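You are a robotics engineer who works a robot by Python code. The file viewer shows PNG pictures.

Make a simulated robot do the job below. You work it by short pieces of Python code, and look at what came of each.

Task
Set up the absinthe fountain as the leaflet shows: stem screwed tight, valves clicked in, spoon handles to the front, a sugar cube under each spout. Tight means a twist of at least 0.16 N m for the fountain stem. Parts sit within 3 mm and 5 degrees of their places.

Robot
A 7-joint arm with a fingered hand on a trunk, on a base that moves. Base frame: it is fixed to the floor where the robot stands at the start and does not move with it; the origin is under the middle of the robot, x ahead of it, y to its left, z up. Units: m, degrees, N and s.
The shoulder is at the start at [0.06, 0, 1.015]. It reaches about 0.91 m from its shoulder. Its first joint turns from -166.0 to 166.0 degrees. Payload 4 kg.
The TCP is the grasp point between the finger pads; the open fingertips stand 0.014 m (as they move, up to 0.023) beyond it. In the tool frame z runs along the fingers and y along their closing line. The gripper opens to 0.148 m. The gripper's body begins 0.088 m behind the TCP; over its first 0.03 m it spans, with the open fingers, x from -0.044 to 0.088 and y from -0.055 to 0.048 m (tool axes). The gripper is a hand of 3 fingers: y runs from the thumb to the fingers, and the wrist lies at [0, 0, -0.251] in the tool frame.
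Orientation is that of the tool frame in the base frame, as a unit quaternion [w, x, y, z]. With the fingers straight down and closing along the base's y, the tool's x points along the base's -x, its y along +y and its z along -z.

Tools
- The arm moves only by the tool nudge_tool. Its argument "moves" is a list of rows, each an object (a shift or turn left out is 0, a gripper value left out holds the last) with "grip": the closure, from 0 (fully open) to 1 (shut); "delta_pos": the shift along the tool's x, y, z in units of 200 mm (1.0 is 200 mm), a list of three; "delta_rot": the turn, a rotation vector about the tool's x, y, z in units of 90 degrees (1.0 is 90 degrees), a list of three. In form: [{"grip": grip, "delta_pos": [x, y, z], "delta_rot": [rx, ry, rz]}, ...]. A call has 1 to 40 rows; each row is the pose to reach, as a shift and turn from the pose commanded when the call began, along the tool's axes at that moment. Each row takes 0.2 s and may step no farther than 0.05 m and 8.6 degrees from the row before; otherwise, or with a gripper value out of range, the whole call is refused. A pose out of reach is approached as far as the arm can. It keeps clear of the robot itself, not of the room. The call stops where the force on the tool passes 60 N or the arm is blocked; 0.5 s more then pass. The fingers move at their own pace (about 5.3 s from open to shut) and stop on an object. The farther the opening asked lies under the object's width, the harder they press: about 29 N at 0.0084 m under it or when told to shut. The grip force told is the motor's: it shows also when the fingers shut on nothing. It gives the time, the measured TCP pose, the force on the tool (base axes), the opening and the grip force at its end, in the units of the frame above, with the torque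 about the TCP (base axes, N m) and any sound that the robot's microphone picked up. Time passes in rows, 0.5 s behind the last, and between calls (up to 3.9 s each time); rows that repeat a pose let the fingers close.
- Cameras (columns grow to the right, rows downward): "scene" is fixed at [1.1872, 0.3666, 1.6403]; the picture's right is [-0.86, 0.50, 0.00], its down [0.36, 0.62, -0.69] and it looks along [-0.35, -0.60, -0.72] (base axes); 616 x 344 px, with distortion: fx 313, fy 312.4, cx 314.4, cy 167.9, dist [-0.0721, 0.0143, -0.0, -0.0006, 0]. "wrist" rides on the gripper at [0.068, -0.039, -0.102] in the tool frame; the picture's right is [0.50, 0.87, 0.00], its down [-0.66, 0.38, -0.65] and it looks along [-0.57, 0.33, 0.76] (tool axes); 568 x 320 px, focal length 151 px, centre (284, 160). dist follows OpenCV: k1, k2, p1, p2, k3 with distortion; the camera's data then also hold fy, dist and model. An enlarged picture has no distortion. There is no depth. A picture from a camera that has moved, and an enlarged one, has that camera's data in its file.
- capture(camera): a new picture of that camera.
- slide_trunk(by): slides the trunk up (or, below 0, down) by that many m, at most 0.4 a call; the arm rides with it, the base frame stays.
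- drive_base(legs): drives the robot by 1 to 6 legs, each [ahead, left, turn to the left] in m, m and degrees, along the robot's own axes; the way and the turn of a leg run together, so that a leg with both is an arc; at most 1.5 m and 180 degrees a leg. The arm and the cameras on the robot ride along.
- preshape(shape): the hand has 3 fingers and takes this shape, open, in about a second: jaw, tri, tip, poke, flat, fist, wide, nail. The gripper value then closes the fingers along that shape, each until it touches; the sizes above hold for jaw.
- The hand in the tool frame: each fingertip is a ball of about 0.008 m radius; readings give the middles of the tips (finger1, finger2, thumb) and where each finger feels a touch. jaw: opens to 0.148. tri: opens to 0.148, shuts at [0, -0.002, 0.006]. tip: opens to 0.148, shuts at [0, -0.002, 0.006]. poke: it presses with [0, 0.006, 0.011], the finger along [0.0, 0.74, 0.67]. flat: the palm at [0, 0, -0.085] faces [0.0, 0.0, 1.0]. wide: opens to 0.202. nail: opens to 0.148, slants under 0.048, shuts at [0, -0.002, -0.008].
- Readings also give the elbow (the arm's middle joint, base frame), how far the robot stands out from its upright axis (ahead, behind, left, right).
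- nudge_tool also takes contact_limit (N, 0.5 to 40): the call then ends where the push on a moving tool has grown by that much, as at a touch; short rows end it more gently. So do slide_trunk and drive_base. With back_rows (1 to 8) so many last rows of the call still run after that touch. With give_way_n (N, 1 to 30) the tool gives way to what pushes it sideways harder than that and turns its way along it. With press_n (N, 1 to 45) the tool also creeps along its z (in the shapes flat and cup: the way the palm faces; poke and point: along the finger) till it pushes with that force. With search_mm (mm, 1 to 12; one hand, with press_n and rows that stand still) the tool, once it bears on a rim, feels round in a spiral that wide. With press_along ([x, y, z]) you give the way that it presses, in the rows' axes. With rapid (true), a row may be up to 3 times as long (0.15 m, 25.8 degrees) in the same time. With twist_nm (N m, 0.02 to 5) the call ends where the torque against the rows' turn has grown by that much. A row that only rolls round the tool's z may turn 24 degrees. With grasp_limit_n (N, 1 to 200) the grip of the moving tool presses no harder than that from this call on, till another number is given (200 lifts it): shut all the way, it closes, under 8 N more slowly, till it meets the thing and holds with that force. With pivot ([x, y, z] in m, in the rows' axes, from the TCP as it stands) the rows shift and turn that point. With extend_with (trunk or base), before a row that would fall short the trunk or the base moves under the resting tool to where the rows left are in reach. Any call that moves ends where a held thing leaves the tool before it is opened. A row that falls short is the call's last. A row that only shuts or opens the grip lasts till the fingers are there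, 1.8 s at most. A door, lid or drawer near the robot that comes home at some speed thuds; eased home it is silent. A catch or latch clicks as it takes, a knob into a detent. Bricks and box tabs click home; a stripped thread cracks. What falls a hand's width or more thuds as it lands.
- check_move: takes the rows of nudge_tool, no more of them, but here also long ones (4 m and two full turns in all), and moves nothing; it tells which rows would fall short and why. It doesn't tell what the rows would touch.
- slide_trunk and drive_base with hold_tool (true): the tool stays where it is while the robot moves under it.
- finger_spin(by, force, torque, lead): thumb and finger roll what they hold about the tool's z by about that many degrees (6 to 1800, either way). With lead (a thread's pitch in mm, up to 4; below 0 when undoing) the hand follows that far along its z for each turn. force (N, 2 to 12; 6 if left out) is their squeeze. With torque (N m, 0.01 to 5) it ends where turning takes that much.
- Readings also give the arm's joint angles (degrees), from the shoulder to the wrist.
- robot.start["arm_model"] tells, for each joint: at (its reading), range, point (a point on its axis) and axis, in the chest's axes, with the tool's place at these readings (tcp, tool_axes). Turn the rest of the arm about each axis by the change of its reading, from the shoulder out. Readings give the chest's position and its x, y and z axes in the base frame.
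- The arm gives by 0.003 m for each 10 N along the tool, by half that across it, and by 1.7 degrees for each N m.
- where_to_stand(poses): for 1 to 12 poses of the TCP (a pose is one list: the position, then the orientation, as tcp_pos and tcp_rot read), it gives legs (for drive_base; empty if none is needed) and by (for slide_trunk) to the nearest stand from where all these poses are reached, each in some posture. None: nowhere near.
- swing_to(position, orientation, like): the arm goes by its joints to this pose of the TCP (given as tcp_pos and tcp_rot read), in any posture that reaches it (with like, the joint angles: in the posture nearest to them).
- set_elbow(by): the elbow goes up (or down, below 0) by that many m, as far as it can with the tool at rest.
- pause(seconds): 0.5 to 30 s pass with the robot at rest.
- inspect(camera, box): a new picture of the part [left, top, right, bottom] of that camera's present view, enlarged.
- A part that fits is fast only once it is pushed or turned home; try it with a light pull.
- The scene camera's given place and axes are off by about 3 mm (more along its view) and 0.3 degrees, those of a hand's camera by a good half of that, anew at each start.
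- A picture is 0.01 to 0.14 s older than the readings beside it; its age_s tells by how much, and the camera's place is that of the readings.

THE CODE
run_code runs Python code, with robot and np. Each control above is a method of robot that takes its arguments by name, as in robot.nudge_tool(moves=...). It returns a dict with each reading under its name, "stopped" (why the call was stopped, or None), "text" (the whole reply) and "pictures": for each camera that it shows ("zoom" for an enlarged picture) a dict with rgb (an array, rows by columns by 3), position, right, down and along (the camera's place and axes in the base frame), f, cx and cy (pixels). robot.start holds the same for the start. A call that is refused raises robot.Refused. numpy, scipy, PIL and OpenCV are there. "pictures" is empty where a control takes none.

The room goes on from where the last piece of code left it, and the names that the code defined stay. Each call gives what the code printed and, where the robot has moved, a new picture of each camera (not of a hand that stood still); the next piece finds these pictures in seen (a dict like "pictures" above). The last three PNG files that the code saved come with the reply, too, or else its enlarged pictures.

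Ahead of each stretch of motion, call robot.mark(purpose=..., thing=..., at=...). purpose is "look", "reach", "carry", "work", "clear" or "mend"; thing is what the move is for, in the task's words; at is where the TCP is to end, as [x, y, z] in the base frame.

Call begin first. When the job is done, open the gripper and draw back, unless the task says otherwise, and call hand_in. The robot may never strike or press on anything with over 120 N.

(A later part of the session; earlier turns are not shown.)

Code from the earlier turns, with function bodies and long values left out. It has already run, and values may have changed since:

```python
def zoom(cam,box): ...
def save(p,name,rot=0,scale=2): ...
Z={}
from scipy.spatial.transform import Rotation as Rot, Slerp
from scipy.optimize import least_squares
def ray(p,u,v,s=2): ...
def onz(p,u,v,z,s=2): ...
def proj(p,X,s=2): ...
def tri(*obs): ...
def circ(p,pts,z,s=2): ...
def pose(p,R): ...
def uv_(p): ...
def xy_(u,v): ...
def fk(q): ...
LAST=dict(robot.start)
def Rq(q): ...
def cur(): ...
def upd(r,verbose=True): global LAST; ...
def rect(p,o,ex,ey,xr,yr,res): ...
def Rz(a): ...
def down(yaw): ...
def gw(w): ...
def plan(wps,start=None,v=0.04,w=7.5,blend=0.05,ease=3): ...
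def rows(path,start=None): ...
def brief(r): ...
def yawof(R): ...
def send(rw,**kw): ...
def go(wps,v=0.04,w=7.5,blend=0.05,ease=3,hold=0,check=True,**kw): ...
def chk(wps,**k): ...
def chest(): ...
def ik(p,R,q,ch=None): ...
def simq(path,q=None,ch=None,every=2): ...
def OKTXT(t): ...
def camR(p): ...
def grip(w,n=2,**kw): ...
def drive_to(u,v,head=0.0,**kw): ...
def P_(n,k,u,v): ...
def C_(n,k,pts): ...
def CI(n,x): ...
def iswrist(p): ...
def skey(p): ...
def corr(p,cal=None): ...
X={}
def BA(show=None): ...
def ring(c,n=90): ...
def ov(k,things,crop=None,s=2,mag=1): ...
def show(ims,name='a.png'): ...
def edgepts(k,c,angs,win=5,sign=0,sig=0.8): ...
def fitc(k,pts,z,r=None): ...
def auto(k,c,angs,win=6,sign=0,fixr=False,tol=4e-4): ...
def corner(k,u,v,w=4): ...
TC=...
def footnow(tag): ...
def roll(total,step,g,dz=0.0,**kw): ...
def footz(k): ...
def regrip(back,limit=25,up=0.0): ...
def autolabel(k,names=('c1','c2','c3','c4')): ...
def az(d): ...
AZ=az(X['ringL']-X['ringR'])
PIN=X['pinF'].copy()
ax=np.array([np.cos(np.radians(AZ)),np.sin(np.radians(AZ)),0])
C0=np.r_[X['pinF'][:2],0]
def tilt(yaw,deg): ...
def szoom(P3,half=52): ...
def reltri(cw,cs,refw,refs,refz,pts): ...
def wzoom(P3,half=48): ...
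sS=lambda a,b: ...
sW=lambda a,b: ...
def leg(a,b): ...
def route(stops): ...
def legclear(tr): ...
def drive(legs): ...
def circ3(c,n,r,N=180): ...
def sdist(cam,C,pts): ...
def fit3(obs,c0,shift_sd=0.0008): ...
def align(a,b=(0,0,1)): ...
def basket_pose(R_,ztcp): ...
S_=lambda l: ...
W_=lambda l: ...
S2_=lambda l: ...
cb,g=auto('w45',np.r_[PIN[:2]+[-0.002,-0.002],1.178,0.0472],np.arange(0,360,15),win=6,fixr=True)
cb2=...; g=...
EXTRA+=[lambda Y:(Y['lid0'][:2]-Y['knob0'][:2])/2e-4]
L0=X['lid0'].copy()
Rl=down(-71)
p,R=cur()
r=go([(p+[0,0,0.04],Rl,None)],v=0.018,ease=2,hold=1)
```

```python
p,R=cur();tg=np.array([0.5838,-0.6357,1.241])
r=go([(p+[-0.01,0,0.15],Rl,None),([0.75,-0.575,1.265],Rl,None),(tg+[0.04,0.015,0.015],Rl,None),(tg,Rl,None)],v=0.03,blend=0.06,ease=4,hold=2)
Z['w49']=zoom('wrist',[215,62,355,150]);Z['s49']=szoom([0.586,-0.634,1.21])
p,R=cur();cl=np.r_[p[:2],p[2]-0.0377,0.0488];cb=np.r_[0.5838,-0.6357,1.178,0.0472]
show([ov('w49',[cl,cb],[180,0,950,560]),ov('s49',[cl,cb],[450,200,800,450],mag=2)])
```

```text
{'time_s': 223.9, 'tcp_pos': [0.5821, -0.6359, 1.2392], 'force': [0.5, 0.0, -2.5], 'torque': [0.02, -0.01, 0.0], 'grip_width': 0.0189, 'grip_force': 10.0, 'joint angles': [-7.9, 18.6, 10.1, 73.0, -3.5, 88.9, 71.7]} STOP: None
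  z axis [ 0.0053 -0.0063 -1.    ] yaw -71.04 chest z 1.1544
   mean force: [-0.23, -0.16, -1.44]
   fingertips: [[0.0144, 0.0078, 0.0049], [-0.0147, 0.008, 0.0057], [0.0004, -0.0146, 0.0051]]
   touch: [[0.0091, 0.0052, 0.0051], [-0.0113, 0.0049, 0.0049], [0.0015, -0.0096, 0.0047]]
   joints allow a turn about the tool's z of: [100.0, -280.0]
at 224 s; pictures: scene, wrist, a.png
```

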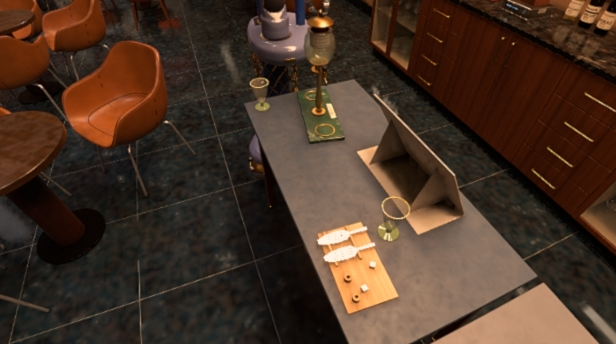

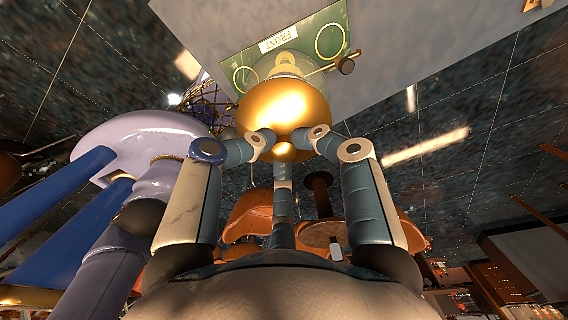

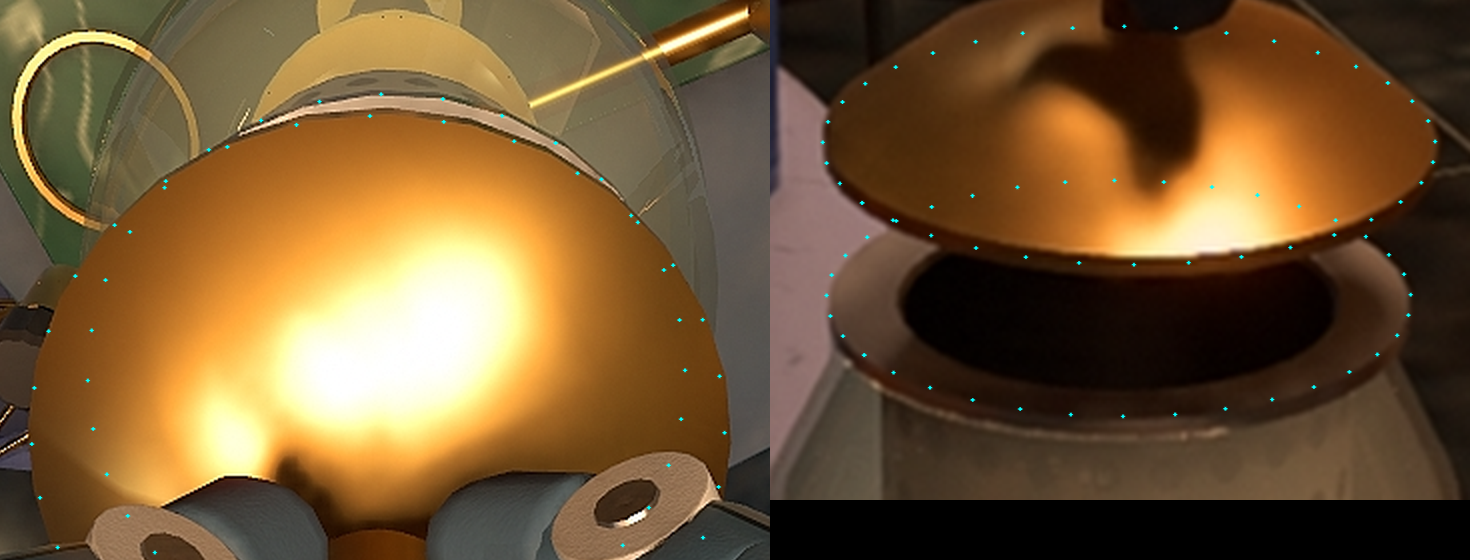

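```python
d=np.array([0.0020,0.0004,0])
r=go([(p+d+[0,0,-0.007],R,None),(p+d+[0,0,-0.026],R,None)],v=0.003,blend=0.002,ease=1,contact_limit=2.5)
print(p[2]-r['tcp_pos'][2])
Z['w50']=zoom('wrist',[215,62,355,150]);Z['s50']=szoom([0.586,-0.634,1.21])
cl=np.r_[0.5842,-0.6353,1.181,0.0488]
show([ov('w50',[cl],[180,0,950,560],mag=0.7),ov('s50',[cl],[450,250,800,500],mag=2)])
```

```text
{'time_s': 226.3, 'tcp_pos': [0.5841, -0.6345, 1.2168], 'force': [-0.3, -0.3, -1.4], 'torque': [0.02, 0.03, 0.02], 'grip_width': 0.0192, 'grip_force': 10.1, 'joint angles': [-7.6, 18.5, 9.9, 77.1, -3.4, 84.9, 71.4]} STOP: stopped in row 9: the force on the tool changed by as much as was asked; the commanded pose now lies on the row's line, as far along as the tool got
  z axis [ 0.0026 -0.0067 -1.    ] yaw -71.04 chest z 1.1543
   fingertips: [[0.0144, 0.0078, 0.0049], [-0.0147, 0.008, 0.0057], [0.0004, -0.0146, 0.0051]]
   touch: [[0.0093, 0.004, 0.0046], [-0.0113, 0.0046, 0.0051], [0.0006, -0.0102, 0.0067]]
   joints allow a turn about the tool's z of: [110.0, -280.0]
   stopped in row 9: the force on the tool changed by as much as was asked; the commanded pose now lies on the row's line, as far along as the tool got
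0.022399999999999975
at 226 s; pictures: scene, wrist, a.png
```

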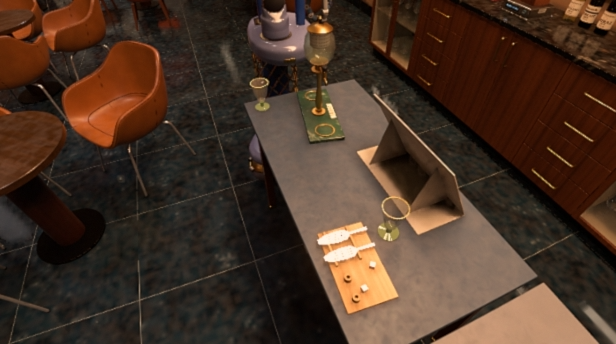

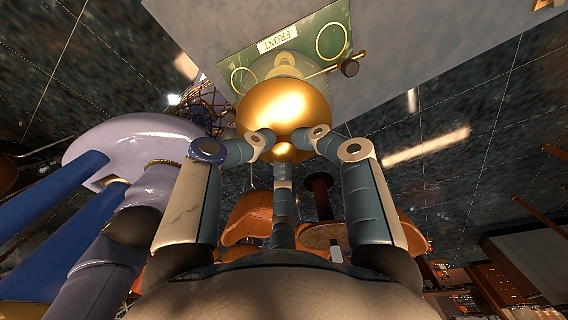

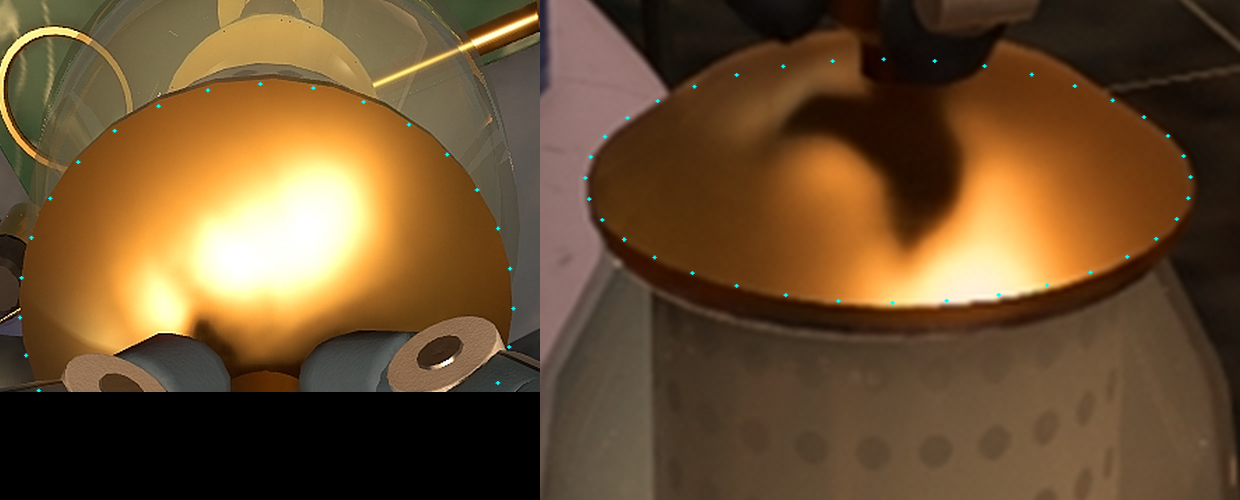

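```python
tc=dict(TC,f=151.4,cx=284,cy=160)
er=np.array([np.cos(np.radians(30)),np.sin(np.radians(30)),0]);el=np.array([0.5,-0.866,0])
for nm,K,D in [(0.082,(406.5,142),(394,103)),(0.0495,(397,141.5),(357,115)),(0.026,(366,145),(329,127)),(0.0164,(354,148),(317,132))]:
    out=[]
    for q,l in ((K,0.0105),(D,0.009)):
        o,d=ray(tc,*q,1);Xp=o+d*(l-o@el)/(d@el);out.append((round(Xp@er,4),round(Xp[2],4)))
    print(nm,out,np.hypot(*(np.array(out[0])-out[1])),np.hypot(out[1][0]-nm,out[1][1]-0.006))
G1=X['g1rim'].copy();G2=X['g2rim'].copy()
prof=[(0.9093,0.0406),(0.88,0.036),(0.85,0.030),(0.825,0.021)]
show([ov('gl1',[np.r_[G1[:2],z,r_] for z,r_ in prof],[390,40,660,420],mag=2),ov('w12g',[np.r_[G1[:2],z,r_] for z,r_ in prof],[370,330,800,630],mag=2)])
```

```text
0.082 [(np.float64(0.0662), np.float64(-0.0485)), (np.float64(0.0776), np.float64(-0.0158))] 0.03463018914184559 0.022239604313026795
0.0495 [(np.float64(0.0637), np.float64(-0.0463)), (np.float64(0.0589), np.float64(-0.0109))] 0.035723941551850075 0.01933830395872399
0.026 [(np.float64(0.0527), np.float64(-0.0411)), (np.float64(0.0407), np.float64(-0.0097))] 0.033614877658560645 0.021507673049402626
0.0164 [(np.float64(0.0473), np.float64(-0.04)), (np.float64(0.0322), np.float64(-0.009))] 0.034482024302526094 0.02178623418583395
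at 226 s; pictures: a.png
```

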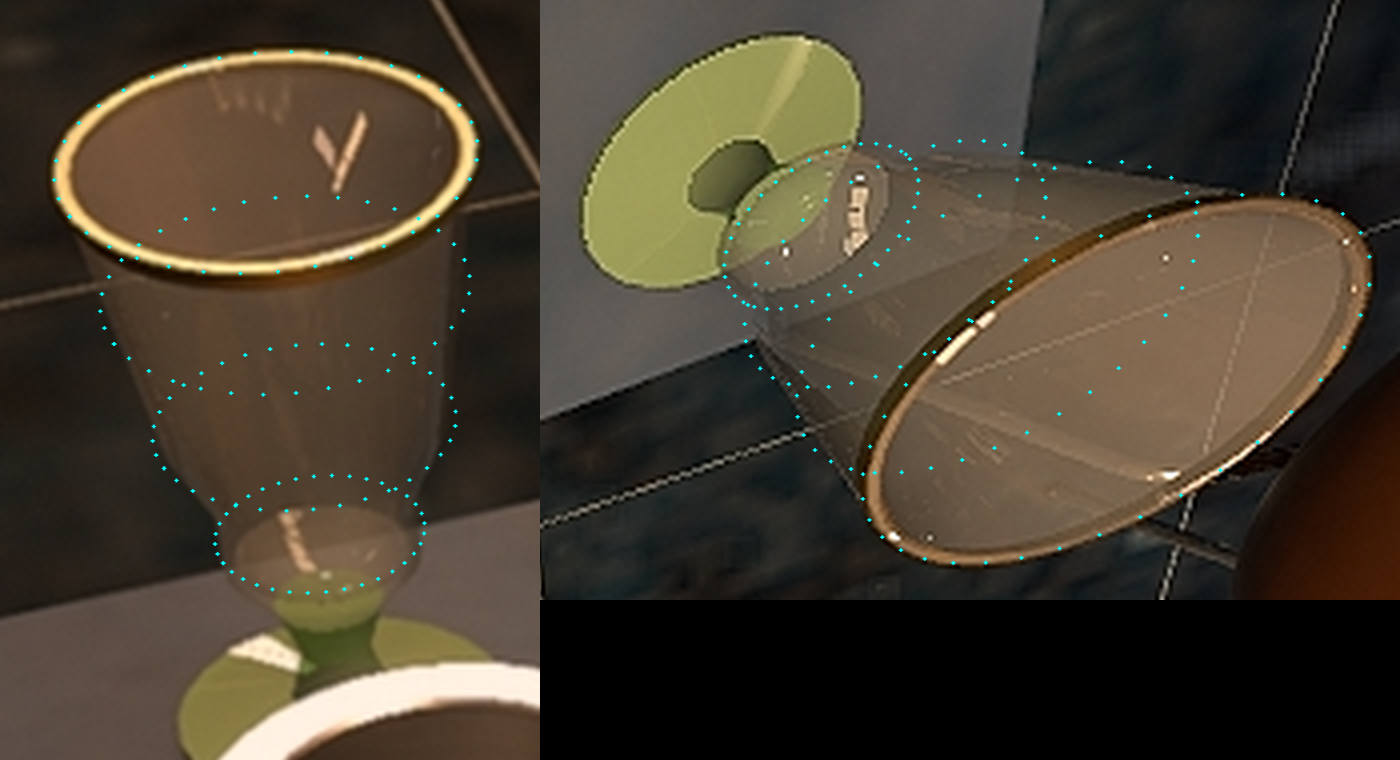

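```python
robot.mark(purpose='clear',thing='lid',at=[0.62,-0.66,1.275])
p,R=cur()
path=[(p,R,gw(0.038))]+plan([(p+[0,0,0.04],R,gw(0.038)),(p+[0.07,-0.05,0.055],R,gw(0.125))],v=0.025,blend=0.02)
r=send(rows(path))
robot.mark(purpose='reach',thing='glass',at=[0.781,-0.829,0.88])
legs,tr=route([(0.10,-0.42,62)]);print(legs,legclear(tr))
r=drive(legs)
# ---- collision model
FT=np.array([[0.008,0.042,-0.039,0.0245,-0.0085],[0.0164,0.0473,-0.040,0.0322,-0.009],[0.026,0.0527,-0.0411,0.0407,-0.0097],[0.0495,0.0637,-0.0463,0.0589,-0.012],[0.082,0.0662,-0.0485,0.0776,-0.0158]])
def seg(a,b,r0,r1=None,n=6): t=np.linspace(0,1,n)[:,None];return np.c_[np.array(a)*(1-t)+np.array(b)*t,r0*(1-t)+(r0 if r1 is None else r1)*t]
def finger(Rr,ang):
    k=[np.interp(Rr,FT[:,0],FT[:,i]) for i in range(1,5)];e=np.array([np.cos(np.radians(ang)),np.sin(np.radians(ang))]);P=lambda r_,z:np.r_[e*r_,z]
    return np.r_[seg(P(0.038,-0.086),P(k[0],k[1]),0.011,0.012),seg(P(k[0],k[1]),P(k[2],k[3]),0.011,0.0095),seg(P(k[2],k[3]),P(Rr,0.006),0.009,0.008)]
BOX=np.array([[x,y,z,0] for x in np.linspace(-.044,.044,12) for y in np.linspace(-.048,.048,13) for z in np.linspace(-.136,-.086,7) if abs(x)>.043 or abs(y)>.047 or z>-.087])
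BODY=np.r_[BOX,seg([0,0,-.15],[0,0,-.251],0.042,0.048)];CAMB=np.r_[seg([0.035,-.02,-.125],[0.076,-.044,-.112],0.008),[[0.075,-.043,-.111,0.017]]]
def handS(w): Rr=w/2+0.008;return dict(f1=finger(Rr,30),f2=finger(Rr,150),th=finger(Rr,-90),body=BODY,cam=CAMB)
def rev(c,prof,n=36,m=4):
    out=[]
    for (z0,r0),(z1,r1) in zip(prof[:-1],prof[1:]):
        for t in np.linspace(0,1,m): out.append(np.c_[ring([c[0],c[1],z0+(z1-z0)*t,r0+(r1-r0)*t],n),np.zeros(n)])
    return np.concatenate(out)
def glassS(c,z0): return rev(c,[(z0+h,r_) for h,r_ in [(0,0.034),(0.005,0.01),(0.03,0.01),(0.041,0.019),(0.059,0.026),(0.126,0.0402),(0.1285,0.0406)]],60,10)
OB={}
OB['urn']=rev(PIN,[(1.01,0.032),(1.045,0.036),(1.075,0.055),(1.105,0.062),(1.13,0.061),(1.155,0.055),(1.18,0.049),(1.2,0.011),(1.223,0.011)])
OB['stem']=np.r_[seg(C0+[0,0,0.81],C0+[0,0,1.0],0.017,n=20),rev(PIN,[(0.8,0.03),(0.806,0.03)])]
for s_,nm in ((1,'L'),(-1,'R')):
    OB['pipe'+nm]=np.r_[seg(C0+[0,0,1.029],C0+s_*0.132*ax+[0,0,1.029],0.005,n=20),seg(C0+s_*0.135*ax+[0,0,1.026],C0+s_*0.135*ax+[0,0,1.014],0.0055),seg(C0+s_*0.1*ax+[0,0,1.024],C0+s_*0.1*ax+[0,0,1.072],0.0115)]
OB['leaflet']=np.array([np.r_[xy_(0.062+(z-0.78)*0.565,v_),z,0.003] for z in np.linspace(0.78,1.042,14) for v_ in np.linspace(0.505,0.935,30)])
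OB['g1']=glassS(G1,0.781);OB['g2']=glassS(G2,0.781)
from scipy.spatial import cKDTree
def dist(A,B_):
    d=np.linalg.norm(A[:,None,:3]-B_[None,:,:3],axis=2)-A[:,3:]-B_[:,3];return d.min()
def clear(p,R,w,skip=(),q=None,held=None,lim=0.03):
    parts={k:np.c_[p+R.apply(v_[:,:3]),v_[:,3]] for k,v_ in {**handS(w),**({} if held is None else dict(held=held))}.items()}
    if q is not None:
        cp,cR=chest();pts=fk(q)[2]@cR.T+cp;parts['arm']=np.r_[seg(pts[1],pts[3],0.06,n=12),seg(pts[3],pts[5],0.055,0.048,n=12)]
    out={}
    for k,A in parts.items():
        for o,B_ in OB.items():
            if o in skip: continue
            m=((B_[:,:3]>A[:,:3].min(0)-0.11)&(B_[:,:3]<A[:,:3].max(0)+0.11)).all(1)
            if m.any():
                d=dist(A,B_[m])
                if d<lim: out[k+'-'+o]=round(float(d)*1000,1)
    return out
def sweep(path,w,skip=(),held=None,arm=True):
    q=np.array(LAST['joint angles']);worst={}
    for i,(p,R,g) in enumerate(path):
        if arm: q,e=ik(p,R,q)
        for k,d in clear(p,R,w,skip,q if arm else None,held).items():
            if d<worst.get(k,(99,))[0]: worst[k]=(d,i)
    print('q end',np.round(q),'worst',worst)
def aim(azm,th): return tilt(azm-90,th)   # tool leans forward along azimuth azm
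def glass_grasp(th,hf=0.107):
    rg=lambda h:np.interp(h,[0.041,0.059,0.126],[0.019,0.026,0.0402]);s,c=np.sin(np.radians(th)),np.cos(np.radians(th))
    f=lambda x:[x[0]*c+x[1]-rg(hf-1.5*x[0]*s)-0.0082,np.hypot(x[0]*c/2-x[1],0.866*x[0])-rg(hf)-0.0082]
    Rr,a=least_squares(f,[0.045,0],x_scale=1e-3).x
    return Rr,np.array([-a-0.006*s,hf-Rr*s/2+0.006*c])
TH=33;Rr,off=glass_grasp(TH);print(Rr,off)
def gtcp(c,z0,azm): return np.r_[np.array(c[:2])+off[0]*np.array([np.cos(np.radians(azm)),np.sin(np.radians(azm))]),z0+off[1]]
print(clear(gtcp(G1,0.781,42),aim(42,TH),2*Rr-0.016))
print('place',clear(gtcp(X['ringR'],0.799+0.008,AZ),aim(AZ,TH),2*Rr-0.016))
Rg=aim(42,TH);pg=gtcp(G1,0.781,42);pre=pg-Rg.apply([0,0,0.07])
path=chk([([0.62,-0.90,1.15],aim(30,20),None),(pre-Rg.apply([0,0,0.05]),Rg,None),(pre,Rg,None)]);sweep(path,0.125)
sweep(plan([(pg,Rg,None)],start=(pre,Rg),v=0.01),0.125,arm=False)
```

```text
{'time_s': 229.4, 'tcp_pos': [0.6548, -0.6843, 1.2714], 'force': [-0.7, -0.6, 0.5], 'torque': [-0.02, -0.04, 0.02], 'grip_width': 0.1238, 'grip_force': 0.0, 'joint angles': [0.2, 11.3, 6.3, 77.2, -1.4, 91.6, 60.1]} STOP: None
  z axis [ 0.0044 -0.0007 -1.    ] yaw -71.13 chest z 1.1544
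   fingertips: [[0.0609, 0.0341, 0.0063], [-0.0608, 0.0347, 0.0064], [0.0002, -0.0717, 0.0058]]
   joints allow a turn about the tool's z of: [110.0, -240.0]
[[-0.1775126963378491, 0.19406115175799016, -10.900000000000006]] [0.1084]
{'time_s': 232.1, 'tcp_pos': [0.4923, -0.8038, 1.2714], 'force': [0.6, 0.3, 0.3], 'torque': [-0.01, 0.0, 0.03], 'grip_width': 0.1238, 'grip_force': 0.1, 'joint angles': [0.1, 11.3, 6.3, 77.2, -1.4, 91.6, 60.2]} STOP: None
  z axis [ 0.003  -0.0026 -1.    ] yaw -81.97 chest z 1.1553
   fingertips: [[0.0609, 0.0341, 0.0063], [-0.0608, 0.0347, 0.0064], [0.0002, -0.0717, 0.0058]]
  base [0.2968, -1.2464, 62.0] [ 0.0955 -0.4217] [0.567, 0.311, 0.312, 0.285]
0.04539045406380977 [-0.0017  0.0997]
{'f1-g1': 0.4, 'f2-g1': 0.4, 'th-g1': 0.5}
place {'body-pipeR': 7.6}
14 rows: every row is in reach
fingertips at the last pose, as now bent (base frame): [[0.735, -0.789, 0.953], [0.817, -0.879, 0.953], [0.71, -0.893, 0.896]]
q end [ 29.  34.   5. 117.  -6.  -4.   1.] worst {}
q end [ 0. 11.  6. 77. -1. 92. 60.] worst {'f1-g1': (13.6, 8), 'f2-g1': (13.7, 8), 'th-g1': (23.7, 8)}
at 232 s; pictures: scene, wrist
```

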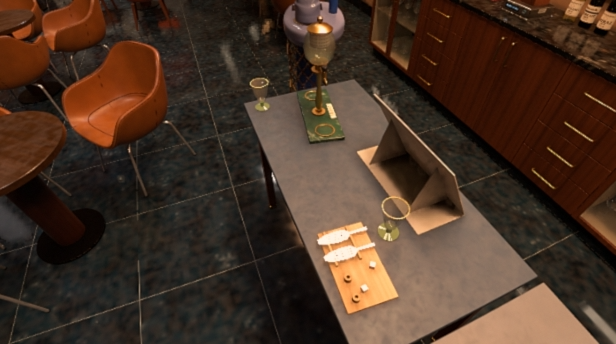

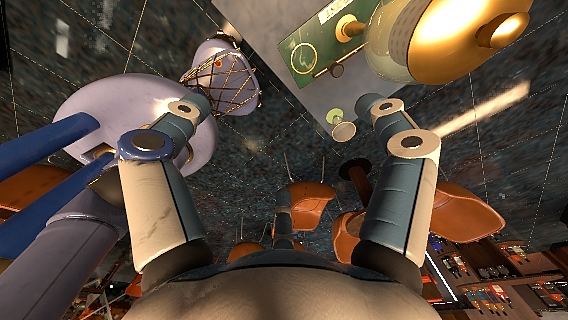

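```python
Z['w51']=zoom('wrist',[275,0,420,150]);Z['s51']=szoom([0.586,-0.634,1.12],64)
Rg=aim(AZ,TH);pg=gtcp(G1,0.781,AZ);pre=pg-Rg.apply([0,0,0.05])
wp=[([0.66,-0.88,1.13],aim(AZ-15,20),None),(pre-Rg.apply([0,0,0.06]),Rg,None),(pre,Rg,None)]
path=chk(wp,v=0.035);sweep(path,0.125)
ppl=gtcp(X['ringR'],0.799,AZ)
allw=wp+[(pg,Rg,None),(pg+[0,0,0.03],Rg,None),(ppl-0.05*ax+[0,0,0.012],Rg,None),(ppl,Rg,None)]
path=chk(allw,v=0.035,blend=0.01);sweep(path,0.075,skip=('g1',))
q=np.array(LAST['joint angles']);Q=[]
for a,b,_ in path: q,e=ik(a,b,q);Q.append(q)
print(np.round(Q)[::3])
```

```text
16 rows: every row is in reach
fingertips at the last pose, as now bent (base frame): [[0.725, -0.805, 0.936], [0.84, -0.846, 0.936], [0.753, -0.909, 0.879]]
q end [ 54.  44.  25. 107.  37.  11. -83.] worst {'f1-g1': (26.2, 15), 'f2-g1': (26.2, 15)}
27 rows: every row is in reach
fingertips at the last pose, as now bent (base frame): [[0.494, -0.712, 0.913], [0.609, -0.753, 0.913], [0.521, -0.816, 0.855]]
q end [ 41.  47.  46. 129.  46. -27. -71.] worst {'body-pipeR': (11.5, 26)}
[[  1.  11.   6.  80.  -2.  89.  57.]
 [  8.   5.   3.  96.  -3.  70.  30.]
 [ 17.   5.  -1. 110.   3.  48.  -7.]
 [ 31.  15.   3. 116.  23.  29. -46.]
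 [ 57.  33.  24. 113.  38.  17. -81.]
 [ 51.  50.  24. 102.  37.   8. -83.]
 [ 52.  44.  31. 114.  39.   1. -81.]
 [ 54.  43.  44. 130.  39. -16. -75.]
 [ 46.  44.  49. 136.  42. -29. -68.]]
at 232 s; pictures: scene, wrist, 338_zoom.png, 339_zoom.png
```

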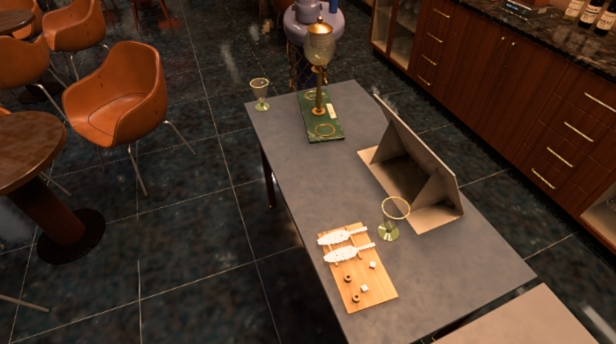

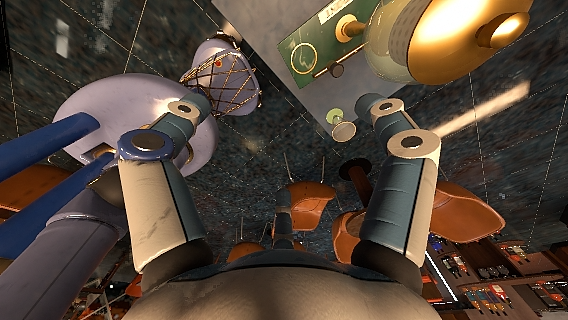

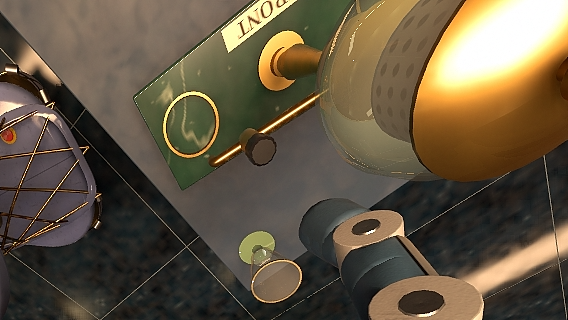

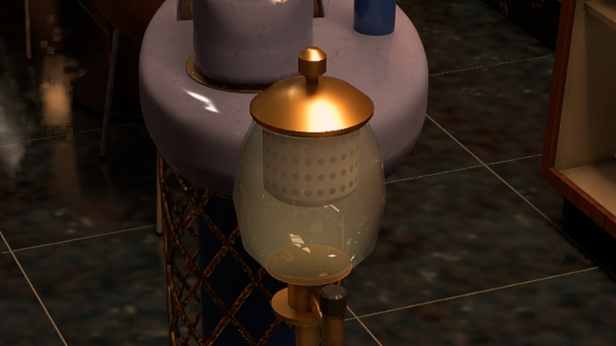

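```python
wp=[(a,b,gw(0.115)) for a,b,_ in wp]
r=go(wp,v=0.035,hold=1)
Z['w52']=zoom('wrist',[190,70,378,200])
c,g=auto('w52',G1,np.arange(0,360,15),win=6,fixr=True);print(c-G1,len(g))
show([ov('w52',['g1rim','g1foot'],[150,0,1000,640])])
```

```text
{'time_s': 236.0, 'tcp_pos': [0.7714, -0.8566, 0.9213], 'force': [-0.4, 0.4, 0.0], 'torque': [0.0, 0.01, 0.01], 'grip_width': 0.115, 'grip_force': 0.1, 'joint angles': [51.0, 42.4, 21.3, 107.5, 46.5, 12.0, -90.0]} STOP: None
  z axis [ 0.1851  0.5106 -0.8396] yaw -19.93 chest z 1.1544
   fingertips: [[0.0572, 0.0333, 0.0053], [-0.057, 0.0329, 0.0064], [0.0006, -0.0652, 0.0057]]
   joints allow a turn about the tool's z of: [280.0, -180.0]
[ 0.0016 -0.0007  0.      0.    ] 15
at 236 s; pictures: scene, wrist, a.png
```

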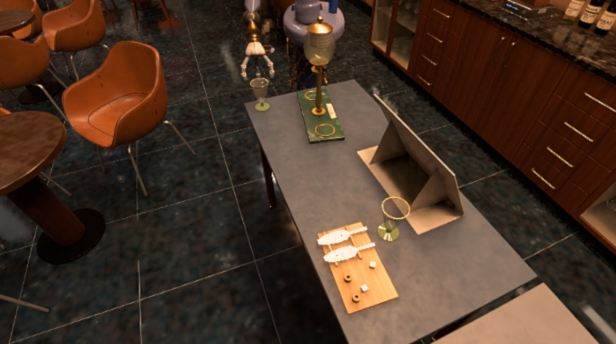

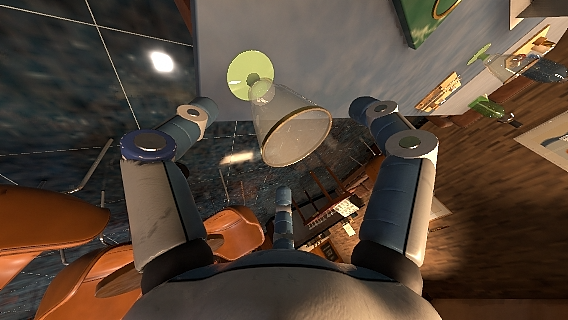

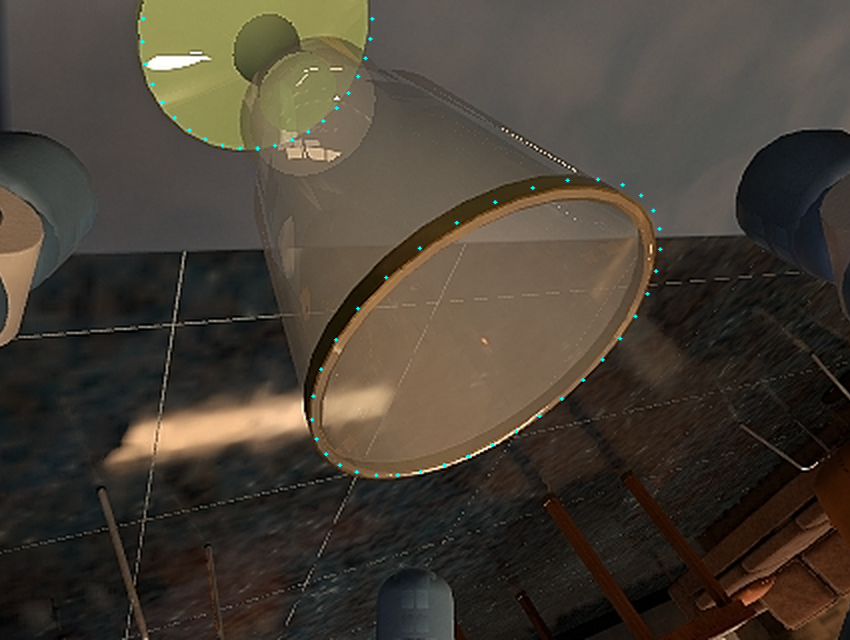

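```python
def glass_close(pg,Rg):
    path=plan([(pg,Rg,gw(0.115))],v=0.015);path[-1]=(pg,Rg,gw(0.097))
    path+=[(pg,Rg,gw(0.087))]*3
    r=send(rows(path),grasp_limit_n=6)
    return send([dict(grip=gw(0.060))]*4,grasp_limit_n=6)
r=glass_close(pg+[0.0007,-0.0005,0],Rg)
Z['w53']=zoom('wrist',[190,55,378,205]);Z['s53']=szoom(np.r_[G1[:2],0.86])
show([ov('w53',['g1rim','g1foot'],[200,0,900,640]),ov('s53',['g1rim','g1foot'],[450,100,800,560],mag=1.4)])
```

```text
{'time_s': 238.9, 'tcp_pos': [0.7809, -0.8317, 0.8826], 'force': [0.2, -0.3, -0.6], 'torque': [0.0, 0.0, -0.02], 'grip_width': 0.0867, 'grip_force': 0.0, 'joint angles': [49.3, 50.6, 22.3, 101.5, 45.7, 9.0, -90.8]} STOP: None
  z axis [ 0.1854  0.5168 -0.8358] yaw -19.42 chest z 1.1544
   mean force: [-0.2, 0.09, -0.18]
   fingertips: [[0.0443, 0.0266, 0.0056], [-0.0444, 0.0255, 0.0061], [0.0001, -0.0505, 0.005]]
   joints allow a turn about the tool's z of: [280.0, -190.0]
{'time_s': 240.3, 'tcp_pos': [0.7809, -0.8318, 0.8822], 'force': [-0.5, -0.6, 0.2], 'torque': [-0.08, -0.02, -0.05], 'grip_width': 0.0679, 'grip_force': 5.0, 'joint angles': [49.0, 50.6, 22.1, 101.4, 45.7, 9.1, -90.7]} STOP: None
  z axis [ 0.1835  0.5149 -0.8374] yaw -19.48 chest z 1.1544
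   mean force: [-0.08, -0.16, 0.18]
   fingertips: [[0.0358, 0.021, 0.0054], [-0.0347, 0.0206, 0.0064], [-0.0002, -0.0411, 0.0066]]
   touch: [[0.0309, 0.0191, 0.0028], [-0.0304, 0.019, 0.0035], [-0.0006, -0.0375, 0.0086]]
   joints allow a turn about the tool's z of: [280.0, -190.0]
at 240 s; pictures: scene, wrist, a.png
```

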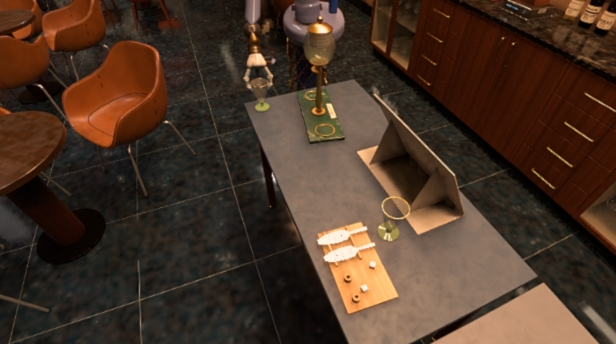

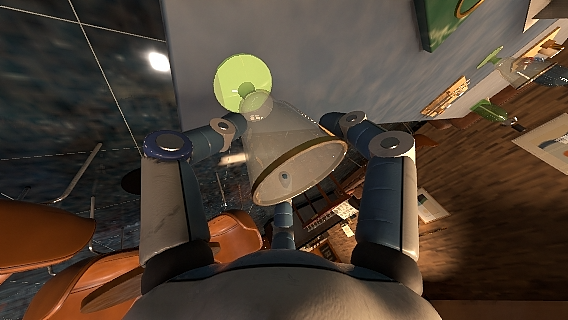

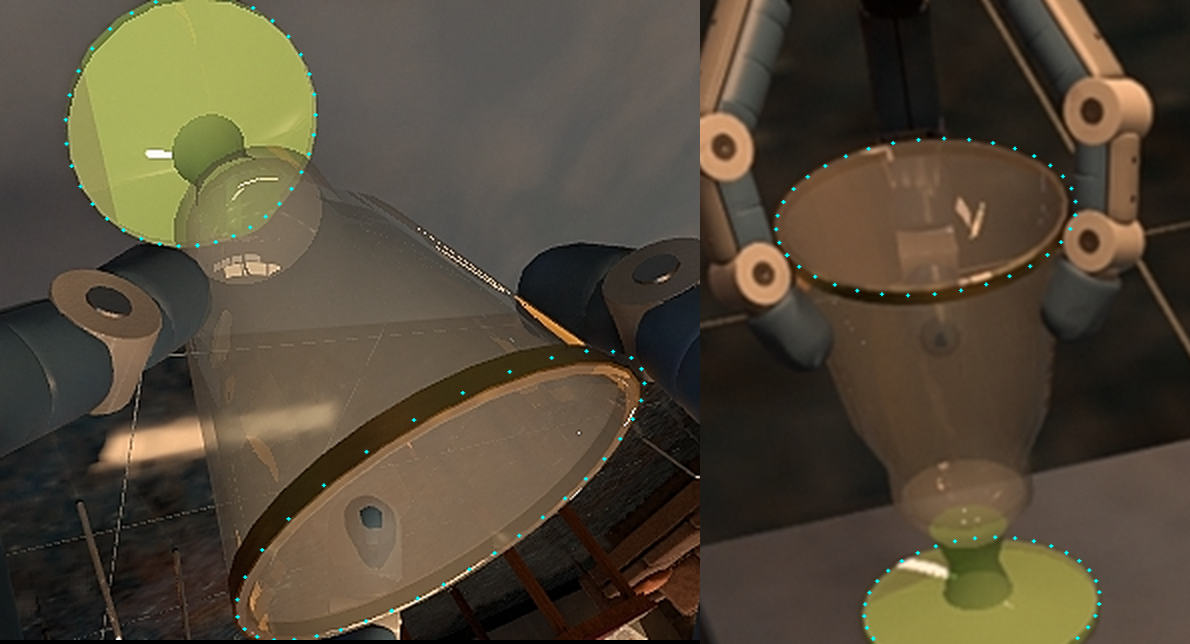

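```python
robot.mark(purpose='carry',thing='glass',at=[float(x) for x in ppl])
p,R=cur();pgr=p.copy()
r=go([(p+[0,0,0.032],Rg,None)],v=0.012,ease=2,hold=2)
Z['w54']=zoom('wrist',[185,48,383,212]);Z['s54']=szoom(np.r_[G1[:2],0.88])
p,R=cur();tt=[np.r_[G1[:3]+p-pgr,0.0406],np.r_[X['g1foot'][:3]+p-pgr,0.0341]]
show([ov('w54',tt,[230,0,880,640]),ov('s54',tt,[450,120,800,580],mag=1.4)])
```

```text
{'time_s': 241.6, 'tcp_pos': [0.7819, -0.8319, 0.9142], 'force': [-0.7, -0.3, -2.7], 'torque': [-0.03, -0.02, 0.01], 'grip_width': 0.0661, 'grip_force': 5.6, 'joint angles': [46.6, 45.3, 18.9, 102.5, 45.3, 12.7, -86.6]} STOP: None
  z axis [ 0.1877  0.5138 -0.8371] yaw -19.97 chest z 1.1544
   mean force: [0.37, 0.01, -2.45]
   fingertips: [[0.0362, 0.0202, 0.0047], [-0.0359, 0.0203, 0.0063], [-0.0002, -0.0409, 0.0067]]
   touch: [[0.031, 0.0168, 0.0027], [-0.0295, 0.0184, 0.0041], [0.0002, -0.0347, 0.0067]]
   joints allow a turn about the tool's z of: [280.0, -180.0]
at 242 s; pictures: scene, wrist, a.png
```

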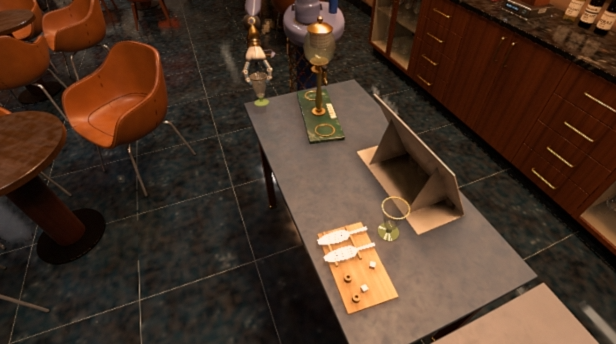

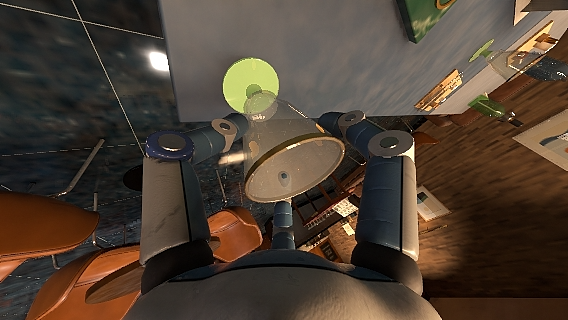

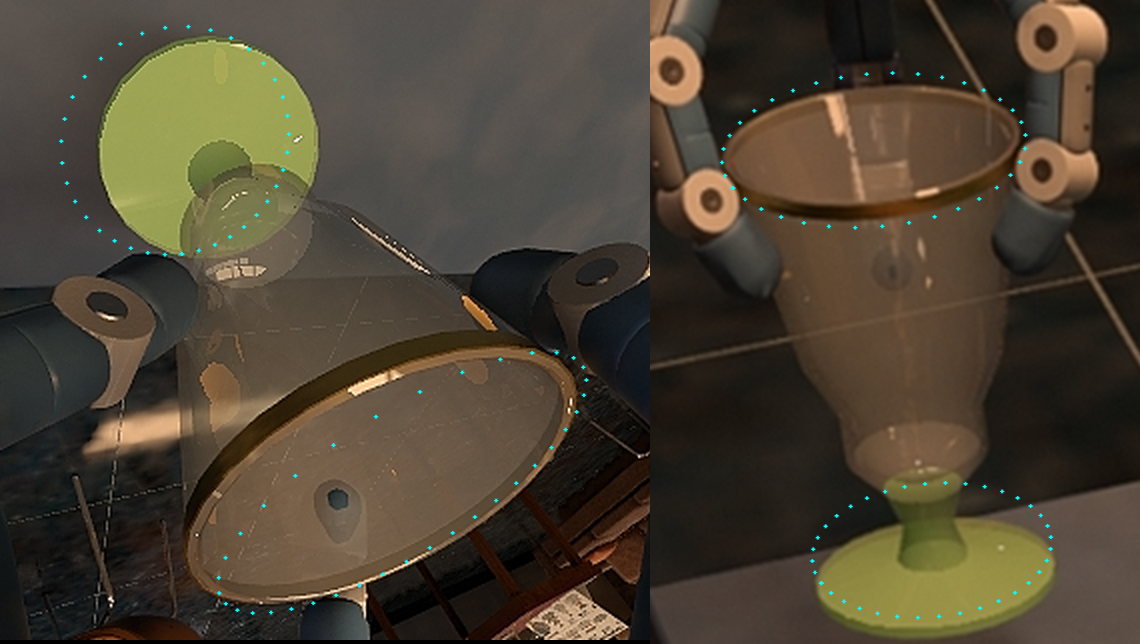

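```python
r=robot.pause(seconds=1.5);upd(r,False);brief(r)
Z['w55']=zoom('wrist',[185,48,383,212]);Z['s55']=szoom(np.r_[G1[:2],0.87])
W_=lambda l:[(a+230,b) for a,b in l];S2_=lambda l:[(450+(a-650)/1.4,120+b/1.4) for a,b in l]
c,n=fit3([('w54',0.0341,0,W_([(100,150),(210,41),(318,135),(130,228),(135,72),(285,70)])),('w54',0.0406,0.1267,W_([(188,552),(577,400),(255,603),(440,548),(370,374),(500,345)])),
 ('s54',0.0406,0.1267,S2_([(724,163),(1022,137),(890,85),(860,209)])),('s54',0.0341,0,S2_([(816,585),(1054,562),(925,629)]))],np.r_[G1[:2],0.815])
a=Z['w54']['rgb'].astype(int);b=Z['w55']['rgb'].astype(int)
tt=[circ3(c,n,0.0341,40),circ3(c+0.1267*n,n,0.0406,40)]
show([ov('w55',tt,[230,0,880,640]),np.clip(np.abs(a-b)*4,0,255).astype(np.uint8)[:,100:470]])
```

```text
{'time_s': 243.1, 'tcp_pos': [0.7819, -0.8318, 0.9141], 'force': [0.9, 0.1, -2.2], 'torque': [0.0, 0.0, 0.0], 'grip_width': 0.0656, 'grip_force': 5.7, 'joint angles': [46.6, 45.3, 18.9, 102.5, 45.3, 12.7, -86.6]} STOP: None
  z axis [ 0.1877  0.5138 -0.8371] yaw -19.97 chest z 1.1544
   mean force: [0.21, 0.19, -2.12]
   fingertips: [[0.0368, 0.0199, 0.0061], [-0.0359, 0.0203, 0.0063], [-0.0002, -0.0409, 0.0067]]
   touch: [[0.0307, 0.0165, 0.0033], [-0.0301, 0.0182, 0.0039], [0.0001, -0.0356, 0.0067]]
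c [ 0.7854 -0.8183  0.8136] tilt deg [-1.9686 -6.3316] scene shift [-0.3733 -0.2366  0.6149] res 1.5
at 243 s; pictures: scene, wrist, a.png
```

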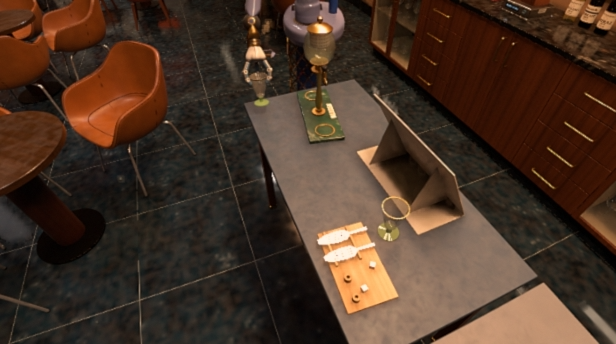

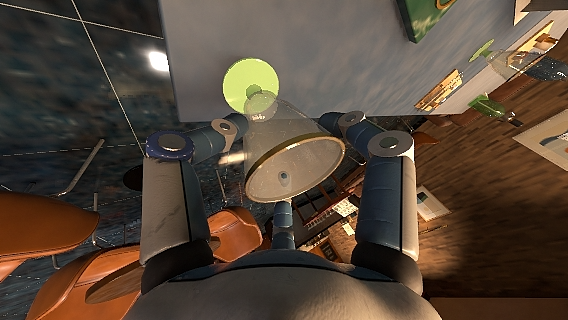

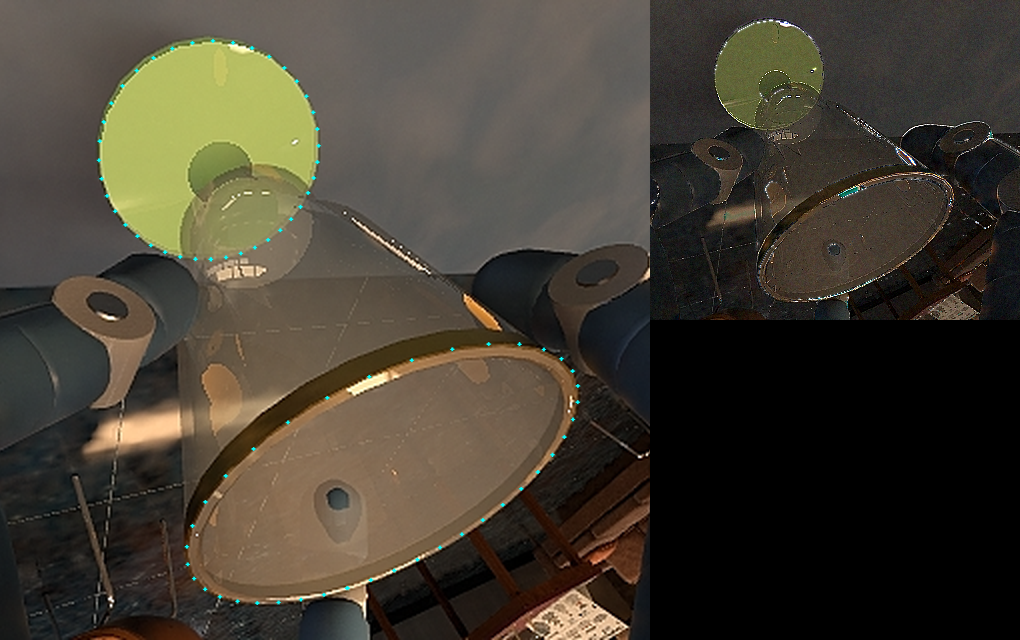

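```python
p,R=cur();fT=R.inv().apply(c-0.002*n-p);gT=R.inv().apply(n);print(fT,np.degrees(gT))
RRc=X['ringR'][:2].copy();ZP=0.7992
def gpose(th,azm,foot):
    R_=aim(azm,th);return np.array(foot)-R_.apply(fT),R_
for th in (26.4,28,29,30,31,33):
    o=[]
    for h in (0.0,0.008):
        a,b=gpose(th,AZ,np.r_[RRc,ZP+h+0.034*np.radians(th-26.4)]);o.append(clear(a,b,0.066,skip=('g1',)))
    print(th,np.degrees(b.apply(gT)[:2]),o)
```

```text
[ 0.0014 -0.0443  0.0935] [ -0.3748  25.5882 -51.2631]
26.4 [ 0.3954 -0.0075] [{'body-pipeR': 0.2}, {'f1-pipeR': 26.9, 'f2-pipeR': 28.6, 'body-pipeR': -2.4}]
28 [-0.1441 -1.5136] [{'body-pipeR': 3.5}, {'f1-pipeR': 29.9, 'body-pipeR': 0.4}]
29 [-0.4811 -2.4545] [{'body-pipeR': 6.4}, {'body-pipeR': 2.6}]
30 [-0.8178 -3.3946] [{'body-pipeR': 9.6}, {'body-pipeR': 5.5}]
31 [-1.1542 -4.3337] [{'body-pipeR': 12.1}, {'body-pipeR': 8.8}]
33 [-1.8255 -6.2079] [{'body-pipeR': 17.7}, {'body-pipeR': 15.5}]
at 243 s; pictures: none, as the robot has not moved
```

```python
OB.pop('g1')
a1,b1=gpose(31,AZ,np.r_[RRc-0.05*ax[:2],ZP+0.022]);a2,b2=gpose(30,AZ,np.r_[RRc,ZP+0.0105])
wp=[(p+[-0.04,0,0.012],Rg,None),(a1,b1,None),(a2,b2,None)]
path=plan(wp,v=0.02,blend=0.035,ease=4);sweep(path,0.066,arm=False)
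r=go(wp,v=0.02,blend=0.035,ease=4,hold=2)
Z['w56']=zoom('wrist',[195,45,305,125]);Z['s56']=szoom(np.r_[RRc,0.84])
p,R=cur();c=p+R.apply(fT);n=R.apply(gT);tt=[circ3(c+0.002*n,n,0.0341,40),'ringR']
show([ov('w56',tt,[200,0,950,640]),ov('s56',tt,[470,330,770,530],mag=2.2)])
```

```text
q end [ 47.  45.  19. 102.  45.  13. -87.] worst {'body-pipeR': (5.4, 18)}
{'time_s': 247.4, 'tcp_pos': [0.5385, -0.7692, 0.9144], 'force': [0.0, -0.5, -2.1], 'torque': [-0.02, -0.01, 0.0], 'grip_width': 0.0662, 'grip_force': 6.1, 'joint angles': [41.4, 42.3, 46.7, 128.9, 58.9, -22.6, -81.7]} STOP: None
  z axis [ 0.1584  0.4762 -0.865 ] yaw -19.39 chest z 1.1549
   mean force: [0.17, -0.3, -2.11]
   fingertips: [[0.0368, 0.0199, 0.0061], [-0.0342, 0.0202, 0.0044], [-0.0002, -0.0409, 0.0067]]
   touch: [[0.0307, 0.0178, 0.0024], [-0.0297, 0.0177, 0.0028], [-0.0009, -0.0347, 0.0067]]
   joints allow a turn about the tool's z of: [300.0, -290.0]
at 247 s; pictures: scene, wrist, a.png
```

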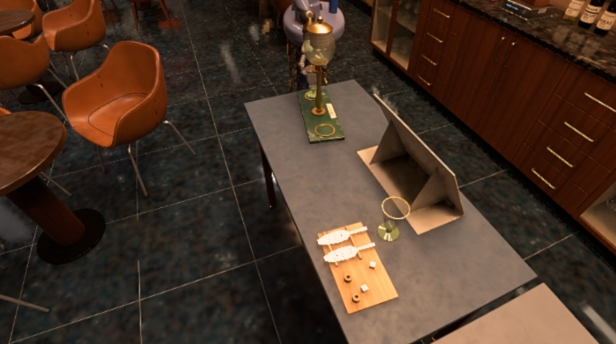

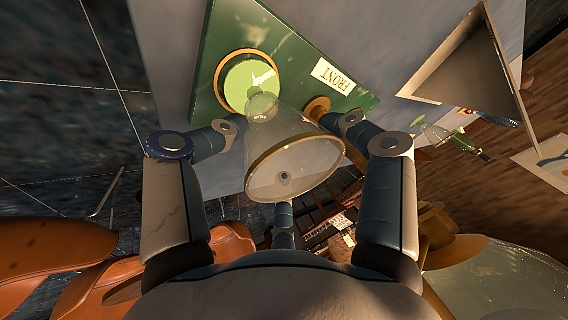

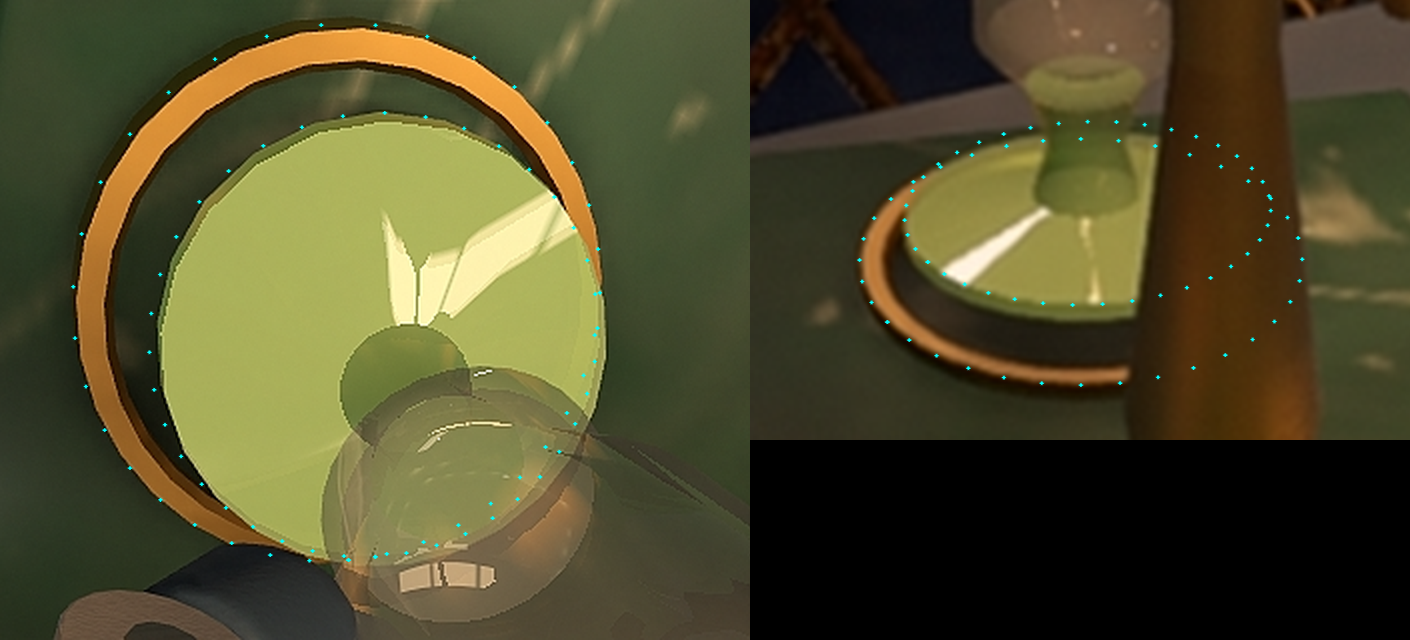

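```python
W_=lambda l:[(a+200,b) for a,b in l];S2_=lambda l:[(470+(a-750)/2.2,330+b/2.2) for a,b in l]
cr,_=fitc('w56',W_([(78,305),(355,29),(160,103),(520,95),(160,495),(597,260)]),X['ringR'][2]);print('ring wrist',cr-X['ringR'])
def fitfoot(kw_,pw,ks_,ps,c0,n,shift):
    f=lambda x:np.r_[sdist(corr(Z[kw_]),circ3(x+shift,n,0.0341),pw),sdist(corr(Z[ks_]),circ3(x,n,0.0341),ps)*2]
    s=least_squares(f,c0,x_scale=1e-3);print(np.round(s.fun,1));return s.x
cf=fitfoot('w56',W_([(162,360),(400,122),(605,335),(230,190),(550,190),(225,507)]),'s56',S2_([(905,228),(1080,308),(1150,135),(960,285),(970,157)]),c+0.002*n,n,np.r_[cr[:2]-X['ringR'][:2],0])
print('foot-ring',cf[:2]-RRc,cf[2]-0.002-ZP,'by reading',c[:2]-RRc,c[2]-ZP)
```

```text
ring wrist [-0.      0.0001  0.     -0.0005]
[ 0.4 -0.1 -0.4  0.   0.3 -3.4  1.2  2.8  3.3  3.1  4.5]
foot-ring [0.0001 0.0024] 0.011998208839313018 by reading [-0.0009  0.001 ] 0.012133924956384878
at 247 s; pictures: none, as the robot has not moved
```

```python
def place_glass(c,R,dxy,dth=2.0,drop=0.0145):
    R2=R*Rot.from_euler('x',dth,degrees=True);Rm=R*Rot.from_euler('x',dth/2,degrees=True)
    f1=c+np.r_[dxy,-0.004];f2=c+np.r_[dxy,-0.010];f3=c+np.r_[dxy,-drop]
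    return go([(f1-Rm.apply(fT),Rm,None),(f2-R2.apply(fT),R2,None),(f3-R2.apply(fT),R2,None)],v=0.002,w=1,blend=0.001,ease=1,contact_limit=2.5)
r=place_glass(c,R,[-0.0001,-0.0022])
Z['w57']=zoom('wrist',[195,45,305,125]);Z['s57']=szoom(np.r_[RRc,0.84])
p,R=cur();c=p+R.apply(fT);n=R.apply(gT);print(c[2]-ZP);tt=[np.r_[RRc,ZP+0.002,0.0341],'ringR']
show([ov('w57',tt,[200,0,950,640]),ov('s57',tt,[470,330,770,530],mag=2.2)])
```

```text
{'time_s': 249.4, 'tcp_pos': [0.5385, -0.7687, 0.9043], 'force': [0.4, 1.1, -1.2], 'torque': [0.0, 0.02, -0.02], 'grip_width': 0.0654, 'grip_force': 6.2, 'joint angles': [38.9, 42.8, 44.2, 127.0, 64.2, -21.4, -86.3]} STOP: stopped in row 8: the force on the tool changed by as much as was asked; the commanded pose now lies on the row's line, as far along as the tool got
  z axis [ 0.1492  0.4451 -0.8829] yaw -19.36 chest z 1.1545
   fingertips: [[0.0348, 0.021, 0.0059], [-0.0352, 0.0197, 0.0057], [0.0002, -0.0404, 0.0066]]
   touch: [[0.0306, 0.019, 0.0039], [-0.0298, 0.019, 0.0035], [0.0003, -0.0342, 0.0074]]
   joints allow a turn about the tool's z of: [300.0, -290.0]
   stopped in row 8: the force on the tool changed by as much as was asked; the commanded pose now lies on the row's line, as far along as the tool got
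0.0017800740085196498
at 249 s; pictures: scene, wrist, a.png
```

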